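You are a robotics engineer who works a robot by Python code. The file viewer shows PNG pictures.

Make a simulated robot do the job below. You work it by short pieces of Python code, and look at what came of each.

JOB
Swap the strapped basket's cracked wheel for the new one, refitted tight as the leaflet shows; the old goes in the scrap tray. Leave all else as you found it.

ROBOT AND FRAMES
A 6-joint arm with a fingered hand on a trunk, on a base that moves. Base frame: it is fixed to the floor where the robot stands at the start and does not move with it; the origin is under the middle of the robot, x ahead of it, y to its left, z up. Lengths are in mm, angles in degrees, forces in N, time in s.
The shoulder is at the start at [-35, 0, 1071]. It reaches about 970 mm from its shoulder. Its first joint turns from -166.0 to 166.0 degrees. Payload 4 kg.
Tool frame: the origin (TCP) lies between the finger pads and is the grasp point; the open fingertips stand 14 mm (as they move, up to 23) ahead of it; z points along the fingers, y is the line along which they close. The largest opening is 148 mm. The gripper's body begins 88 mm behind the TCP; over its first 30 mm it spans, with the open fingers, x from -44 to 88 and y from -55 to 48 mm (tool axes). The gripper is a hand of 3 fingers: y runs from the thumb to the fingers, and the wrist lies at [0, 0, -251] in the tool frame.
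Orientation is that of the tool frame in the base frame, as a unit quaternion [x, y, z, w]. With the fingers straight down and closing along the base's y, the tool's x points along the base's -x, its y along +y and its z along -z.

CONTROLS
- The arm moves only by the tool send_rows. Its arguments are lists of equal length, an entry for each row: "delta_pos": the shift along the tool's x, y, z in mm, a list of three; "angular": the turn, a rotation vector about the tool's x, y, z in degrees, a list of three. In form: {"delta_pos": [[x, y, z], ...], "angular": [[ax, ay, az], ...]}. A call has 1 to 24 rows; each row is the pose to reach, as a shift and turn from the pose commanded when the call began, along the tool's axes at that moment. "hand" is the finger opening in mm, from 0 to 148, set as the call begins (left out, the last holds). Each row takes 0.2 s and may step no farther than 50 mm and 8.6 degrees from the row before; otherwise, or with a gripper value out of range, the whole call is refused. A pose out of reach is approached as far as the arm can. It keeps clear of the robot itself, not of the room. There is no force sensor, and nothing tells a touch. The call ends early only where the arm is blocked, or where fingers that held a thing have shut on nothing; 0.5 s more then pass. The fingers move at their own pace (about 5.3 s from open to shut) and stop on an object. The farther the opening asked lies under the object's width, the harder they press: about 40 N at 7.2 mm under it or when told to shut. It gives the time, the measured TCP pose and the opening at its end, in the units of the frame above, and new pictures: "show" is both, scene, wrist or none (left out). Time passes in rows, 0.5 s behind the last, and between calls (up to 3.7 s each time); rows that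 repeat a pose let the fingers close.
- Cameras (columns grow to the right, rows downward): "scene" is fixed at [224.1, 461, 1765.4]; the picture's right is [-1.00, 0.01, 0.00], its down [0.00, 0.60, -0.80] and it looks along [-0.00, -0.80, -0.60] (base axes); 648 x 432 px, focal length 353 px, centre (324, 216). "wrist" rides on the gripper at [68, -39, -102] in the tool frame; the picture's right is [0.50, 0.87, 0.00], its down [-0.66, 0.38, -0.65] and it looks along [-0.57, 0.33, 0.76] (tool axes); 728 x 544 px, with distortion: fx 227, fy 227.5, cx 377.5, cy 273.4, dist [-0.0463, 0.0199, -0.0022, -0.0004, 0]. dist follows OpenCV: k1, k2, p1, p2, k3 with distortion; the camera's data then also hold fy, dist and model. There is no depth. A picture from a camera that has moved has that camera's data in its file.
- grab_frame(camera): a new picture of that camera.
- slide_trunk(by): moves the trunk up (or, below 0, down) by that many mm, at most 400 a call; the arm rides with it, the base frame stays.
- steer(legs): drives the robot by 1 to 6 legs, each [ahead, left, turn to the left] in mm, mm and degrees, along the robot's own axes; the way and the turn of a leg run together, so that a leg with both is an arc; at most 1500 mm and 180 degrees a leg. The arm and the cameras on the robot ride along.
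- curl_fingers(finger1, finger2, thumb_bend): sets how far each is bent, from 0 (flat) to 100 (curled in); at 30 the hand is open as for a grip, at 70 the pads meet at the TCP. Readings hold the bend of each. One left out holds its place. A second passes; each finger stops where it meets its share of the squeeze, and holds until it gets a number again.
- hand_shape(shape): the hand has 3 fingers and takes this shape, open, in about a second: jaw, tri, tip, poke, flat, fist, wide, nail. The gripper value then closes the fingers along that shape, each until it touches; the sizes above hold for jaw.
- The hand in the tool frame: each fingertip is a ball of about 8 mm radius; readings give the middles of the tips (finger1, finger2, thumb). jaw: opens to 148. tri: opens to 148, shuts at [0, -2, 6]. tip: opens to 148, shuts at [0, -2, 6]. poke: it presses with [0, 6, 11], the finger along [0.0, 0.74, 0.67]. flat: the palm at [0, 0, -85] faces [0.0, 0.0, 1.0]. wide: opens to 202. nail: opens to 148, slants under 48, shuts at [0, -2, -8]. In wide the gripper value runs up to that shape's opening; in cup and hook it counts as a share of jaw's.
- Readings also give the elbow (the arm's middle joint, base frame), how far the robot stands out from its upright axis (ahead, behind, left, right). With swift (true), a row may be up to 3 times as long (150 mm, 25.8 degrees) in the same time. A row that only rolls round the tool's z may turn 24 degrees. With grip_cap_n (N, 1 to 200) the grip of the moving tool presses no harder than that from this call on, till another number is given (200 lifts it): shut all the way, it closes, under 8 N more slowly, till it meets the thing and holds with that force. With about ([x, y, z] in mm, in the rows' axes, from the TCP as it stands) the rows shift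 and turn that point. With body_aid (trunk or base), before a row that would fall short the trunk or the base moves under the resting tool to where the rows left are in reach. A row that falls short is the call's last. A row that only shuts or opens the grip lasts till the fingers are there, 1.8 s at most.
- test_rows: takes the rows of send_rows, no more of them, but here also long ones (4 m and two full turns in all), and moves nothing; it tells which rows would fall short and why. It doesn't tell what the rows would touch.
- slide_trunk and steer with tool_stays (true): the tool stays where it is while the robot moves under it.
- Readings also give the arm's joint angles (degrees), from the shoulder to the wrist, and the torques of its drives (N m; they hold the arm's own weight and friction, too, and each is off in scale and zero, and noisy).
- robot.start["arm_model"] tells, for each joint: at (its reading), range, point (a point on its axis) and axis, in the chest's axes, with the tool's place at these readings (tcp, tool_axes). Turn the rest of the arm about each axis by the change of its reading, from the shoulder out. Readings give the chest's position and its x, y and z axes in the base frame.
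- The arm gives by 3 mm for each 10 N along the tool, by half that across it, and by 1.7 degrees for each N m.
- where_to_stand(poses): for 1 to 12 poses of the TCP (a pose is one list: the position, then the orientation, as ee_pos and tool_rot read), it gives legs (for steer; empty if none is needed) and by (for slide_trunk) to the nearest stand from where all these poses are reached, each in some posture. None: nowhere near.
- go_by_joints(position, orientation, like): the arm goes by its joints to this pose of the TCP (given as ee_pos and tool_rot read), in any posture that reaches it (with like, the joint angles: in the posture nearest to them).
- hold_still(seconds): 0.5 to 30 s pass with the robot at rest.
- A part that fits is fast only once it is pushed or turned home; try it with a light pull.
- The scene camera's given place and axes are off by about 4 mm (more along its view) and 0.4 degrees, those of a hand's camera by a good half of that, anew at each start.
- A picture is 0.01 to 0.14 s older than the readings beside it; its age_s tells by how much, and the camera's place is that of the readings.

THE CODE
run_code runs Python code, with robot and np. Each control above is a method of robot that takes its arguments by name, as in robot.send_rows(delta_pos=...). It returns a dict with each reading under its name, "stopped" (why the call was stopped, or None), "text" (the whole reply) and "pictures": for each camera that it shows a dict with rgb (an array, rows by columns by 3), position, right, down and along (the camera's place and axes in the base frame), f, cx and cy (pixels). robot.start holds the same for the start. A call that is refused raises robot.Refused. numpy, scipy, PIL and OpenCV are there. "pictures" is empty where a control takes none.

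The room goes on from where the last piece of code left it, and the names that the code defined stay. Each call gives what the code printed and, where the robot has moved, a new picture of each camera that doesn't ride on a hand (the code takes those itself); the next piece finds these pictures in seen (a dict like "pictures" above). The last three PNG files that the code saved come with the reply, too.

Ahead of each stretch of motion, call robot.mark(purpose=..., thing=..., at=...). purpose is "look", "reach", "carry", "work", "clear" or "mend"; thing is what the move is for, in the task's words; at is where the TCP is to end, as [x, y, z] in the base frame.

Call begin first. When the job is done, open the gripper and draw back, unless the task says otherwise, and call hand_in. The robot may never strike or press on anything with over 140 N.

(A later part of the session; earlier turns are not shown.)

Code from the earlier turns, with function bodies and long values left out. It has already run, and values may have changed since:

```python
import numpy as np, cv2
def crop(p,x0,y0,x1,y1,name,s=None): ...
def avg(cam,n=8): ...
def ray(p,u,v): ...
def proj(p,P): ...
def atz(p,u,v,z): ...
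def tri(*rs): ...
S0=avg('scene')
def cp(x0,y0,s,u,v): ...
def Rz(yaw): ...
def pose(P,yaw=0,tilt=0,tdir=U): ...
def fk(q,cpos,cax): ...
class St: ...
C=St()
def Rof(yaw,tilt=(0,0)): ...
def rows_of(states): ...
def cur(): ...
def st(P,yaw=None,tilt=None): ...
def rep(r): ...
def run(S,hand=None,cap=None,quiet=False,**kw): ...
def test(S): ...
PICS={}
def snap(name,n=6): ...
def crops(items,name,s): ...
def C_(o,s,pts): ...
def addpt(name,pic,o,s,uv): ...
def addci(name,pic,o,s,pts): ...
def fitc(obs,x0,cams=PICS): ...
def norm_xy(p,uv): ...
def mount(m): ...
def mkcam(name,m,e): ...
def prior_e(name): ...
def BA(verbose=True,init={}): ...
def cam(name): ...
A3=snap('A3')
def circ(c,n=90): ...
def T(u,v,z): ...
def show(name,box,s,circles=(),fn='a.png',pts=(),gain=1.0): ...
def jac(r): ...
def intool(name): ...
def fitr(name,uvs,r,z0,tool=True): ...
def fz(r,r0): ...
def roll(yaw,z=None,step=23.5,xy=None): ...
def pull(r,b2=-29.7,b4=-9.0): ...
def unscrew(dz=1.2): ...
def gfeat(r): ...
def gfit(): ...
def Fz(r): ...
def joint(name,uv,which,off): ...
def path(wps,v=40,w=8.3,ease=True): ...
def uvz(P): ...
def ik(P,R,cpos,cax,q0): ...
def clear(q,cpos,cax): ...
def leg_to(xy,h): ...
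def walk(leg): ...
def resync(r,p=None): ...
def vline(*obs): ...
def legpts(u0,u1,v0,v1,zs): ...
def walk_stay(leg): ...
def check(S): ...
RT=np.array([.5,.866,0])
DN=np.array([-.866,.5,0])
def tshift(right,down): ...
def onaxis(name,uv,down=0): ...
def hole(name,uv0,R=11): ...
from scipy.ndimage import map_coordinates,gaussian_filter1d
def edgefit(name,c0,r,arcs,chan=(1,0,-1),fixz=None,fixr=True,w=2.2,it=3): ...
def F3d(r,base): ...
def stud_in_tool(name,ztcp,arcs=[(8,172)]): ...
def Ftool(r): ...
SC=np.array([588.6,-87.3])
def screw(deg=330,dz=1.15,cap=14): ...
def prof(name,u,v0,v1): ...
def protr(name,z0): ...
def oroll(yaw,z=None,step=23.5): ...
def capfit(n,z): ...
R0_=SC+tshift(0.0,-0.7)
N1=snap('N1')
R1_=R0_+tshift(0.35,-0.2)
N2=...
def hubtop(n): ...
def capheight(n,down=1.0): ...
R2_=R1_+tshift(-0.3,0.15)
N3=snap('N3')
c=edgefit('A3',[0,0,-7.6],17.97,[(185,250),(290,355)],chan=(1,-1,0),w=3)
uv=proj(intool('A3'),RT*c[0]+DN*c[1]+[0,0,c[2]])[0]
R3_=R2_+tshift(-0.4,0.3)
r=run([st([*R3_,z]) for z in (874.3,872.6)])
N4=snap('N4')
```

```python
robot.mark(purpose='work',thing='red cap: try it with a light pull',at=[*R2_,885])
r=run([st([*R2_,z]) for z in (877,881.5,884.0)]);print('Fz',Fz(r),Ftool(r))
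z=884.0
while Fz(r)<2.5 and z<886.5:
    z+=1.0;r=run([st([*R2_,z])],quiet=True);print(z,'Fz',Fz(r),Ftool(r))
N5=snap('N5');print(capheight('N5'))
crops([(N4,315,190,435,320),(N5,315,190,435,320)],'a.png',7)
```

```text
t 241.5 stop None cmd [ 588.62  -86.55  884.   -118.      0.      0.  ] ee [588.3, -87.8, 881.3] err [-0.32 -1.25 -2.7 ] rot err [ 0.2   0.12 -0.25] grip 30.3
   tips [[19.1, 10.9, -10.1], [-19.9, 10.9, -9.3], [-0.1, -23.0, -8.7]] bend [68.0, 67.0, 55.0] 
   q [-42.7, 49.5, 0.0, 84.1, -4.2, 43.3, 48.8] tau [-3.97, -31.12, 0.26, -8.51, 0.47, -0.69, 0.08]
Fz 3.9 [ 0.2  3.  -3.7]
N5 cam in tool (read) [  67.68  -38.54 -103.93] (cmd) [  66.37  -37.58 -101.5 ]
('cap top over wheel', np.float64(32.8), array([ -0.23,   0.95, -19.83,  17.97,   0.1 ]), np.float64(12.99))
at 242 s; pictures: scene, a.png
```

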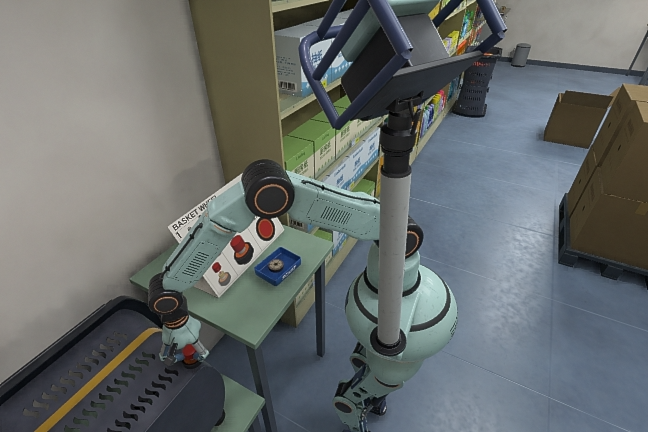

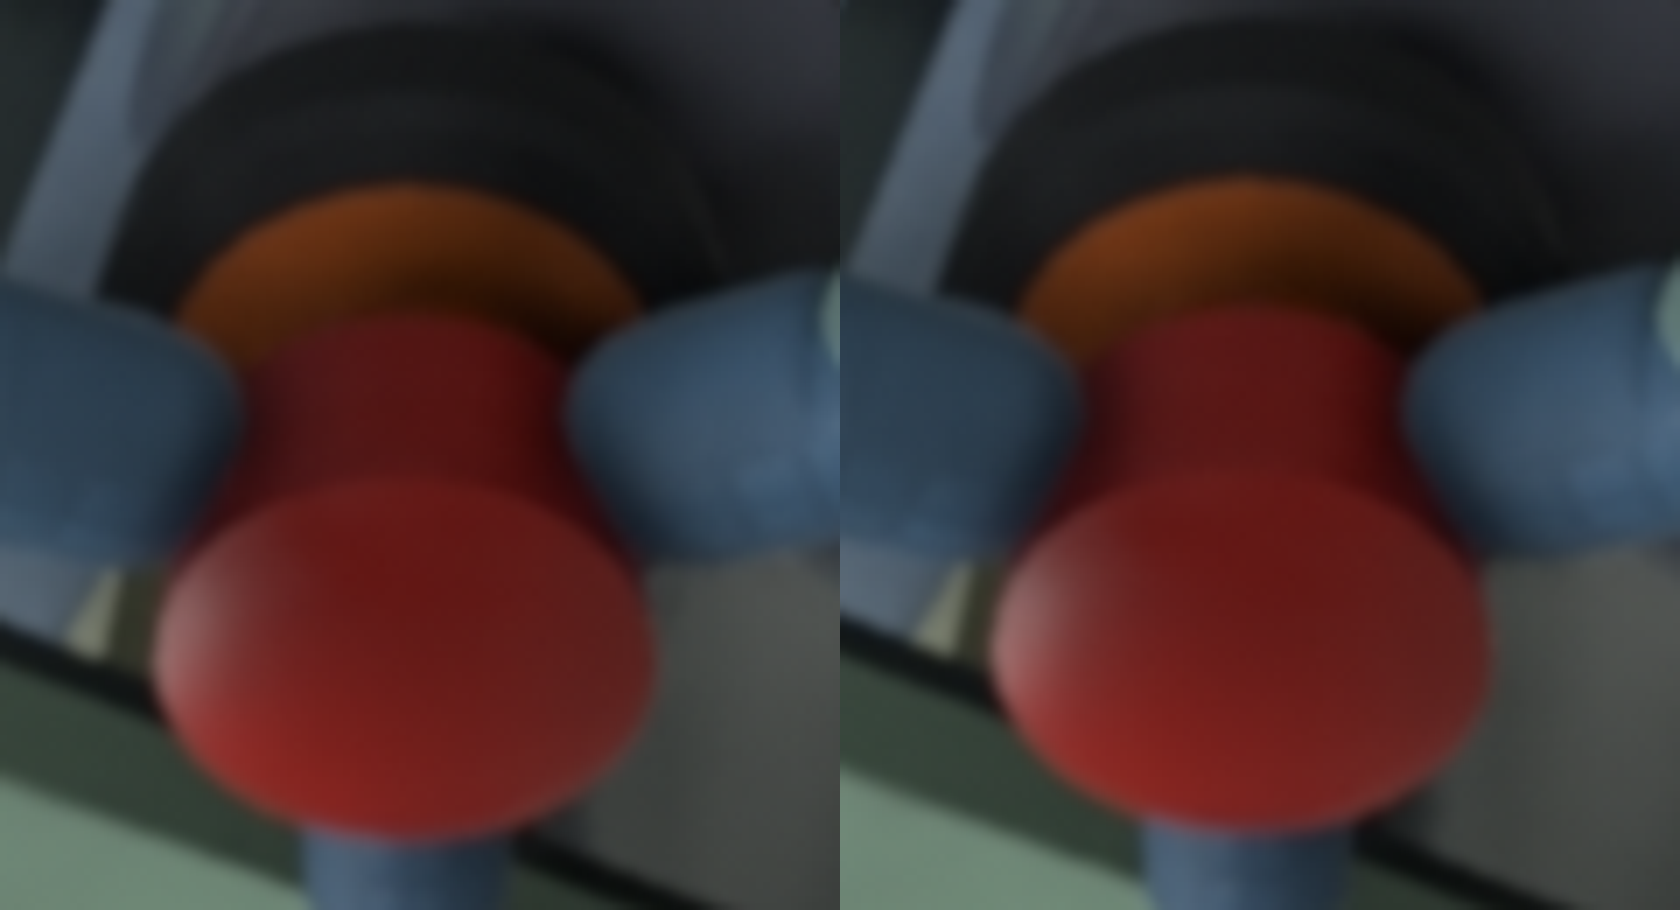

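```python
robot.mark(purpose='clear',thing='red cap on the new wheel',at=[470,-150,1040])
run([st([*SC,882.8])],hand=47,quiet=True)
r=run([st([*SC,z]) for z in (884,889,895)],quiet=True);N6=snap('N6')
r=run(path([st([*SC,950]),st([560,-102,1010]),st([470,-150,1040])],v=[22,35,40]),hand=100);N7=snap('N7')
crops([(A3,310,175,440,305),(N6,310,175,440,305)],'a.png',7)
S9=avg('scene',8)
crops([(S0,110,160,340,400),(S9,110,160,340,400)],'b.png',4)
crop(N7,0,0,728,544,'c.png',2)
for n in('A3','N6'): print(n,edgefit(n,[0,0,-7.6],17.97,[(185,250),(290,355)],chan=(1,-1,0),w=3))
```

```text
N6 cam in tool (read) [  66.35  -39.59 -102.56] (cmd) [  66.79  -39.25 -102.  ]
t 245.5 stop None cmd [ 470. -150. 1040. -118.    0.    0.] ee [470.3, -148.3, 1040.1] err [0.3 1.7 0.1] rot err [ 0.16 -0.04 -0.15] grip 100.3
   tips [[50.1, 29.0, 5.7], [-50.4, 29.7, 5.7], [0.2, -57.5, 5.9]] bend [43.0, 43.0, 43.0] 
   q [-40.8, 18.3, 0.0, 111.2, -3.8, 47.1, 46.2] tau [-1.42, -18.73, 0.01, -8.34, -0.06, -0.44, 0.21]
N7 cam in tool (read) [  66.36  -38.72 -101.39] (cmd) [  67.83  -39.01 -101.7 ]
c.png origin 0 0 scale 2
A3 [-0.39  0.19 -6.94 17.97  0.07]
N6 [-0.4   1.92 -6.28 17.97  0.06]
at 245 s; pictures: scene, a.png, b.png, c.png
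```

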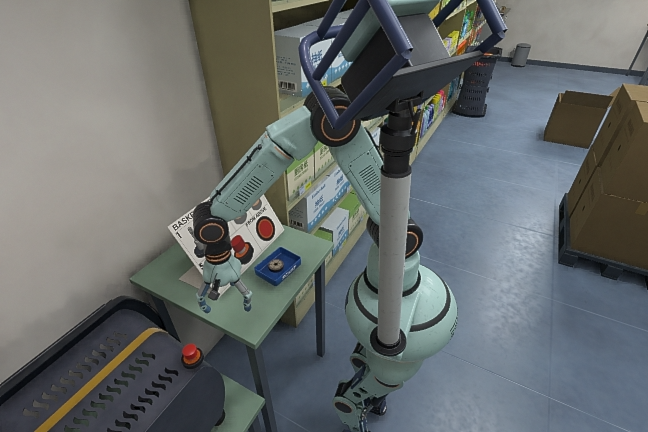

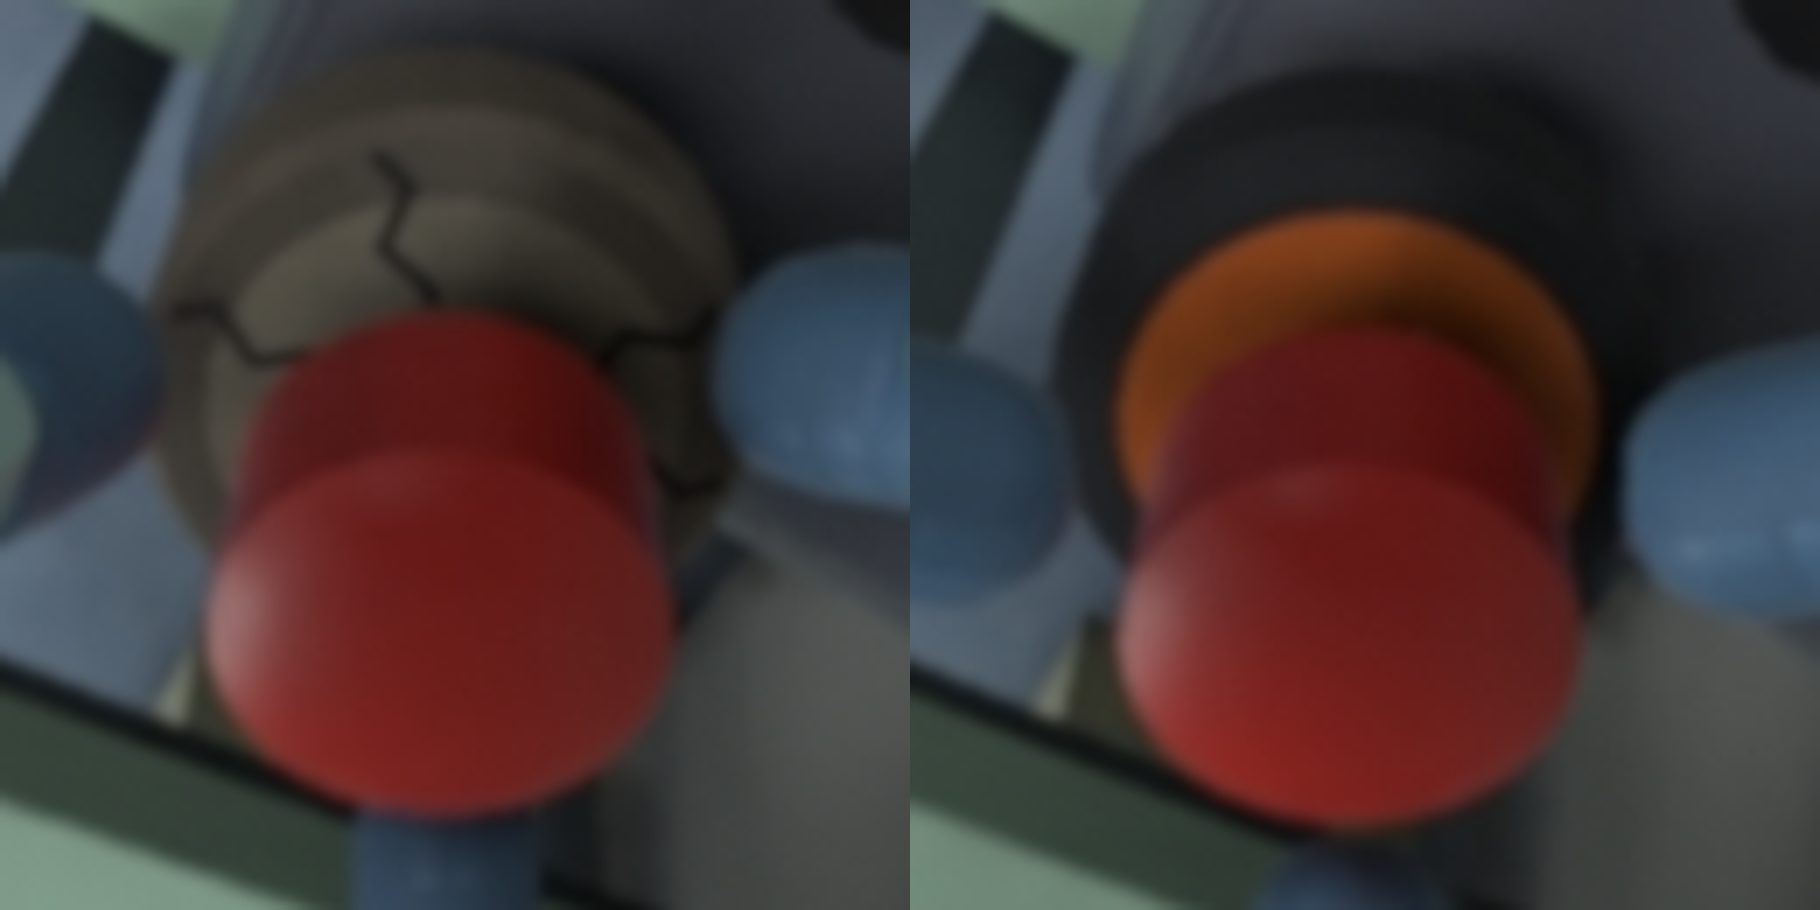

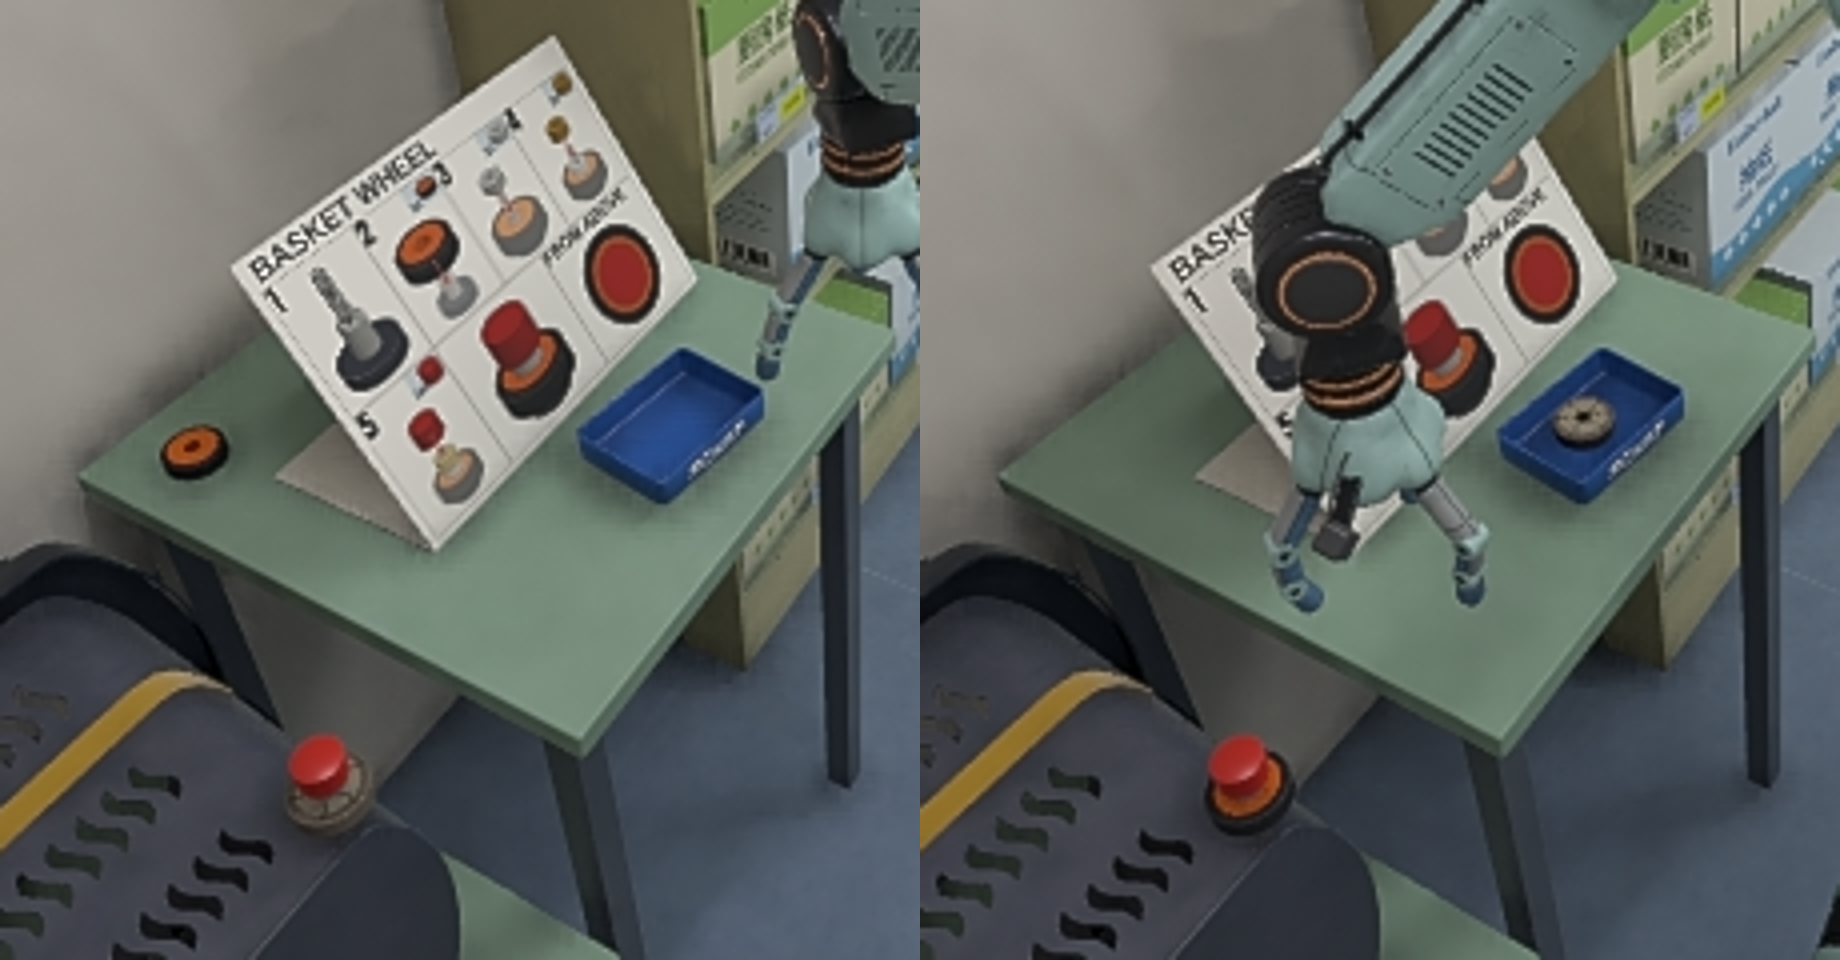

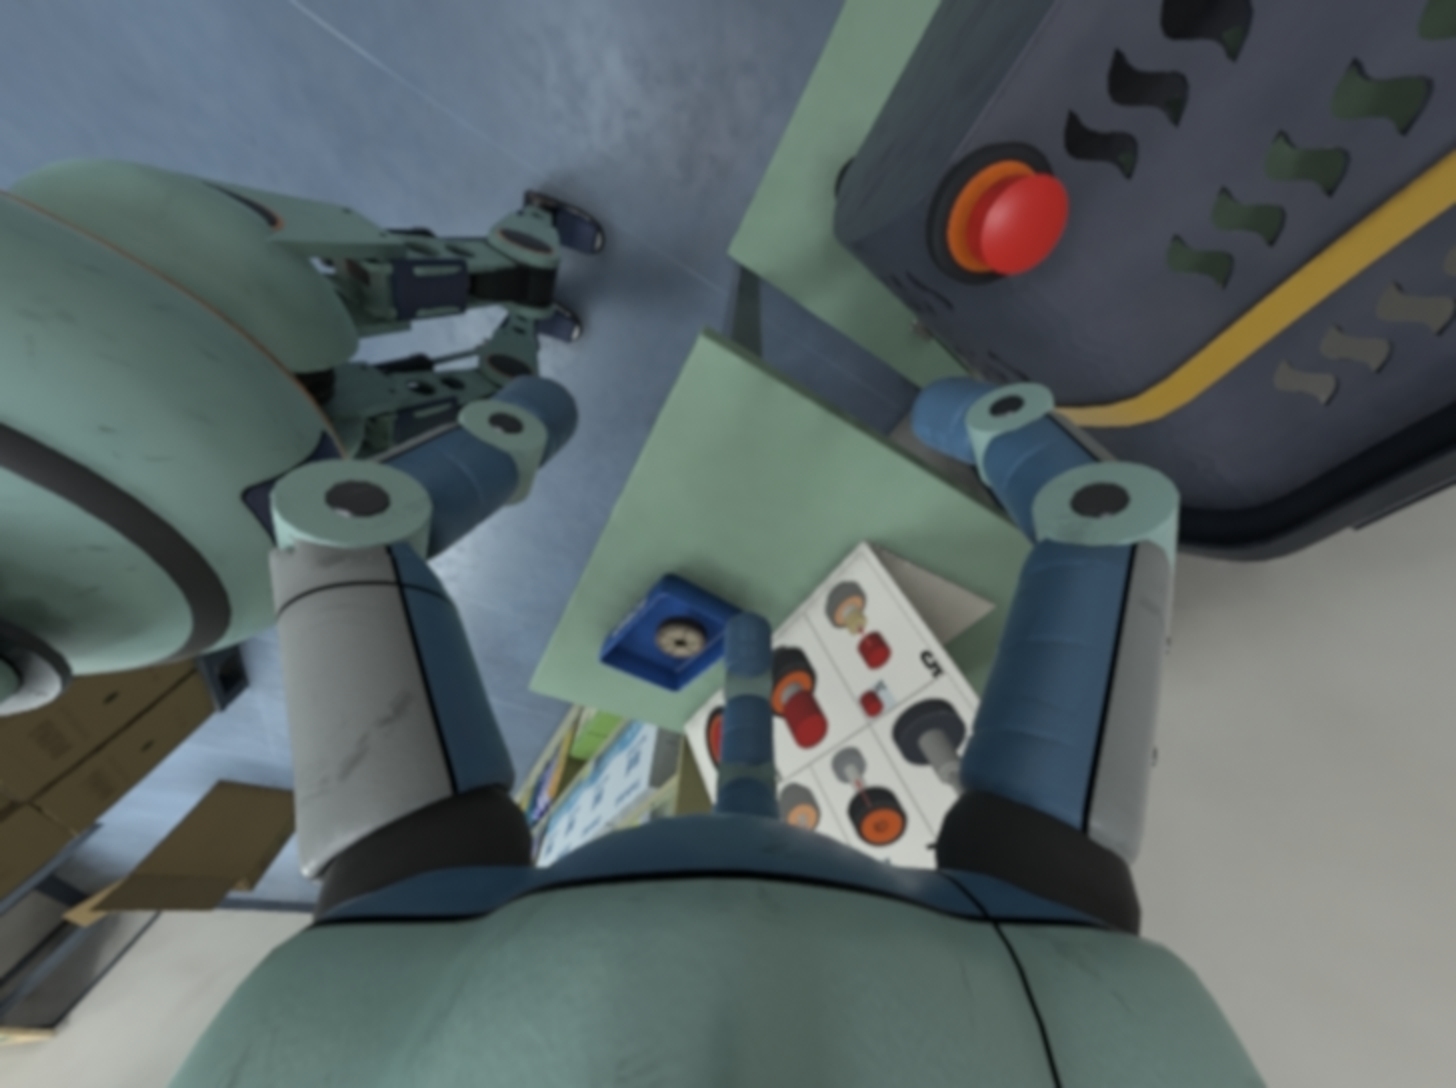

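Request:
hand_in()

```text
Handed in.
```

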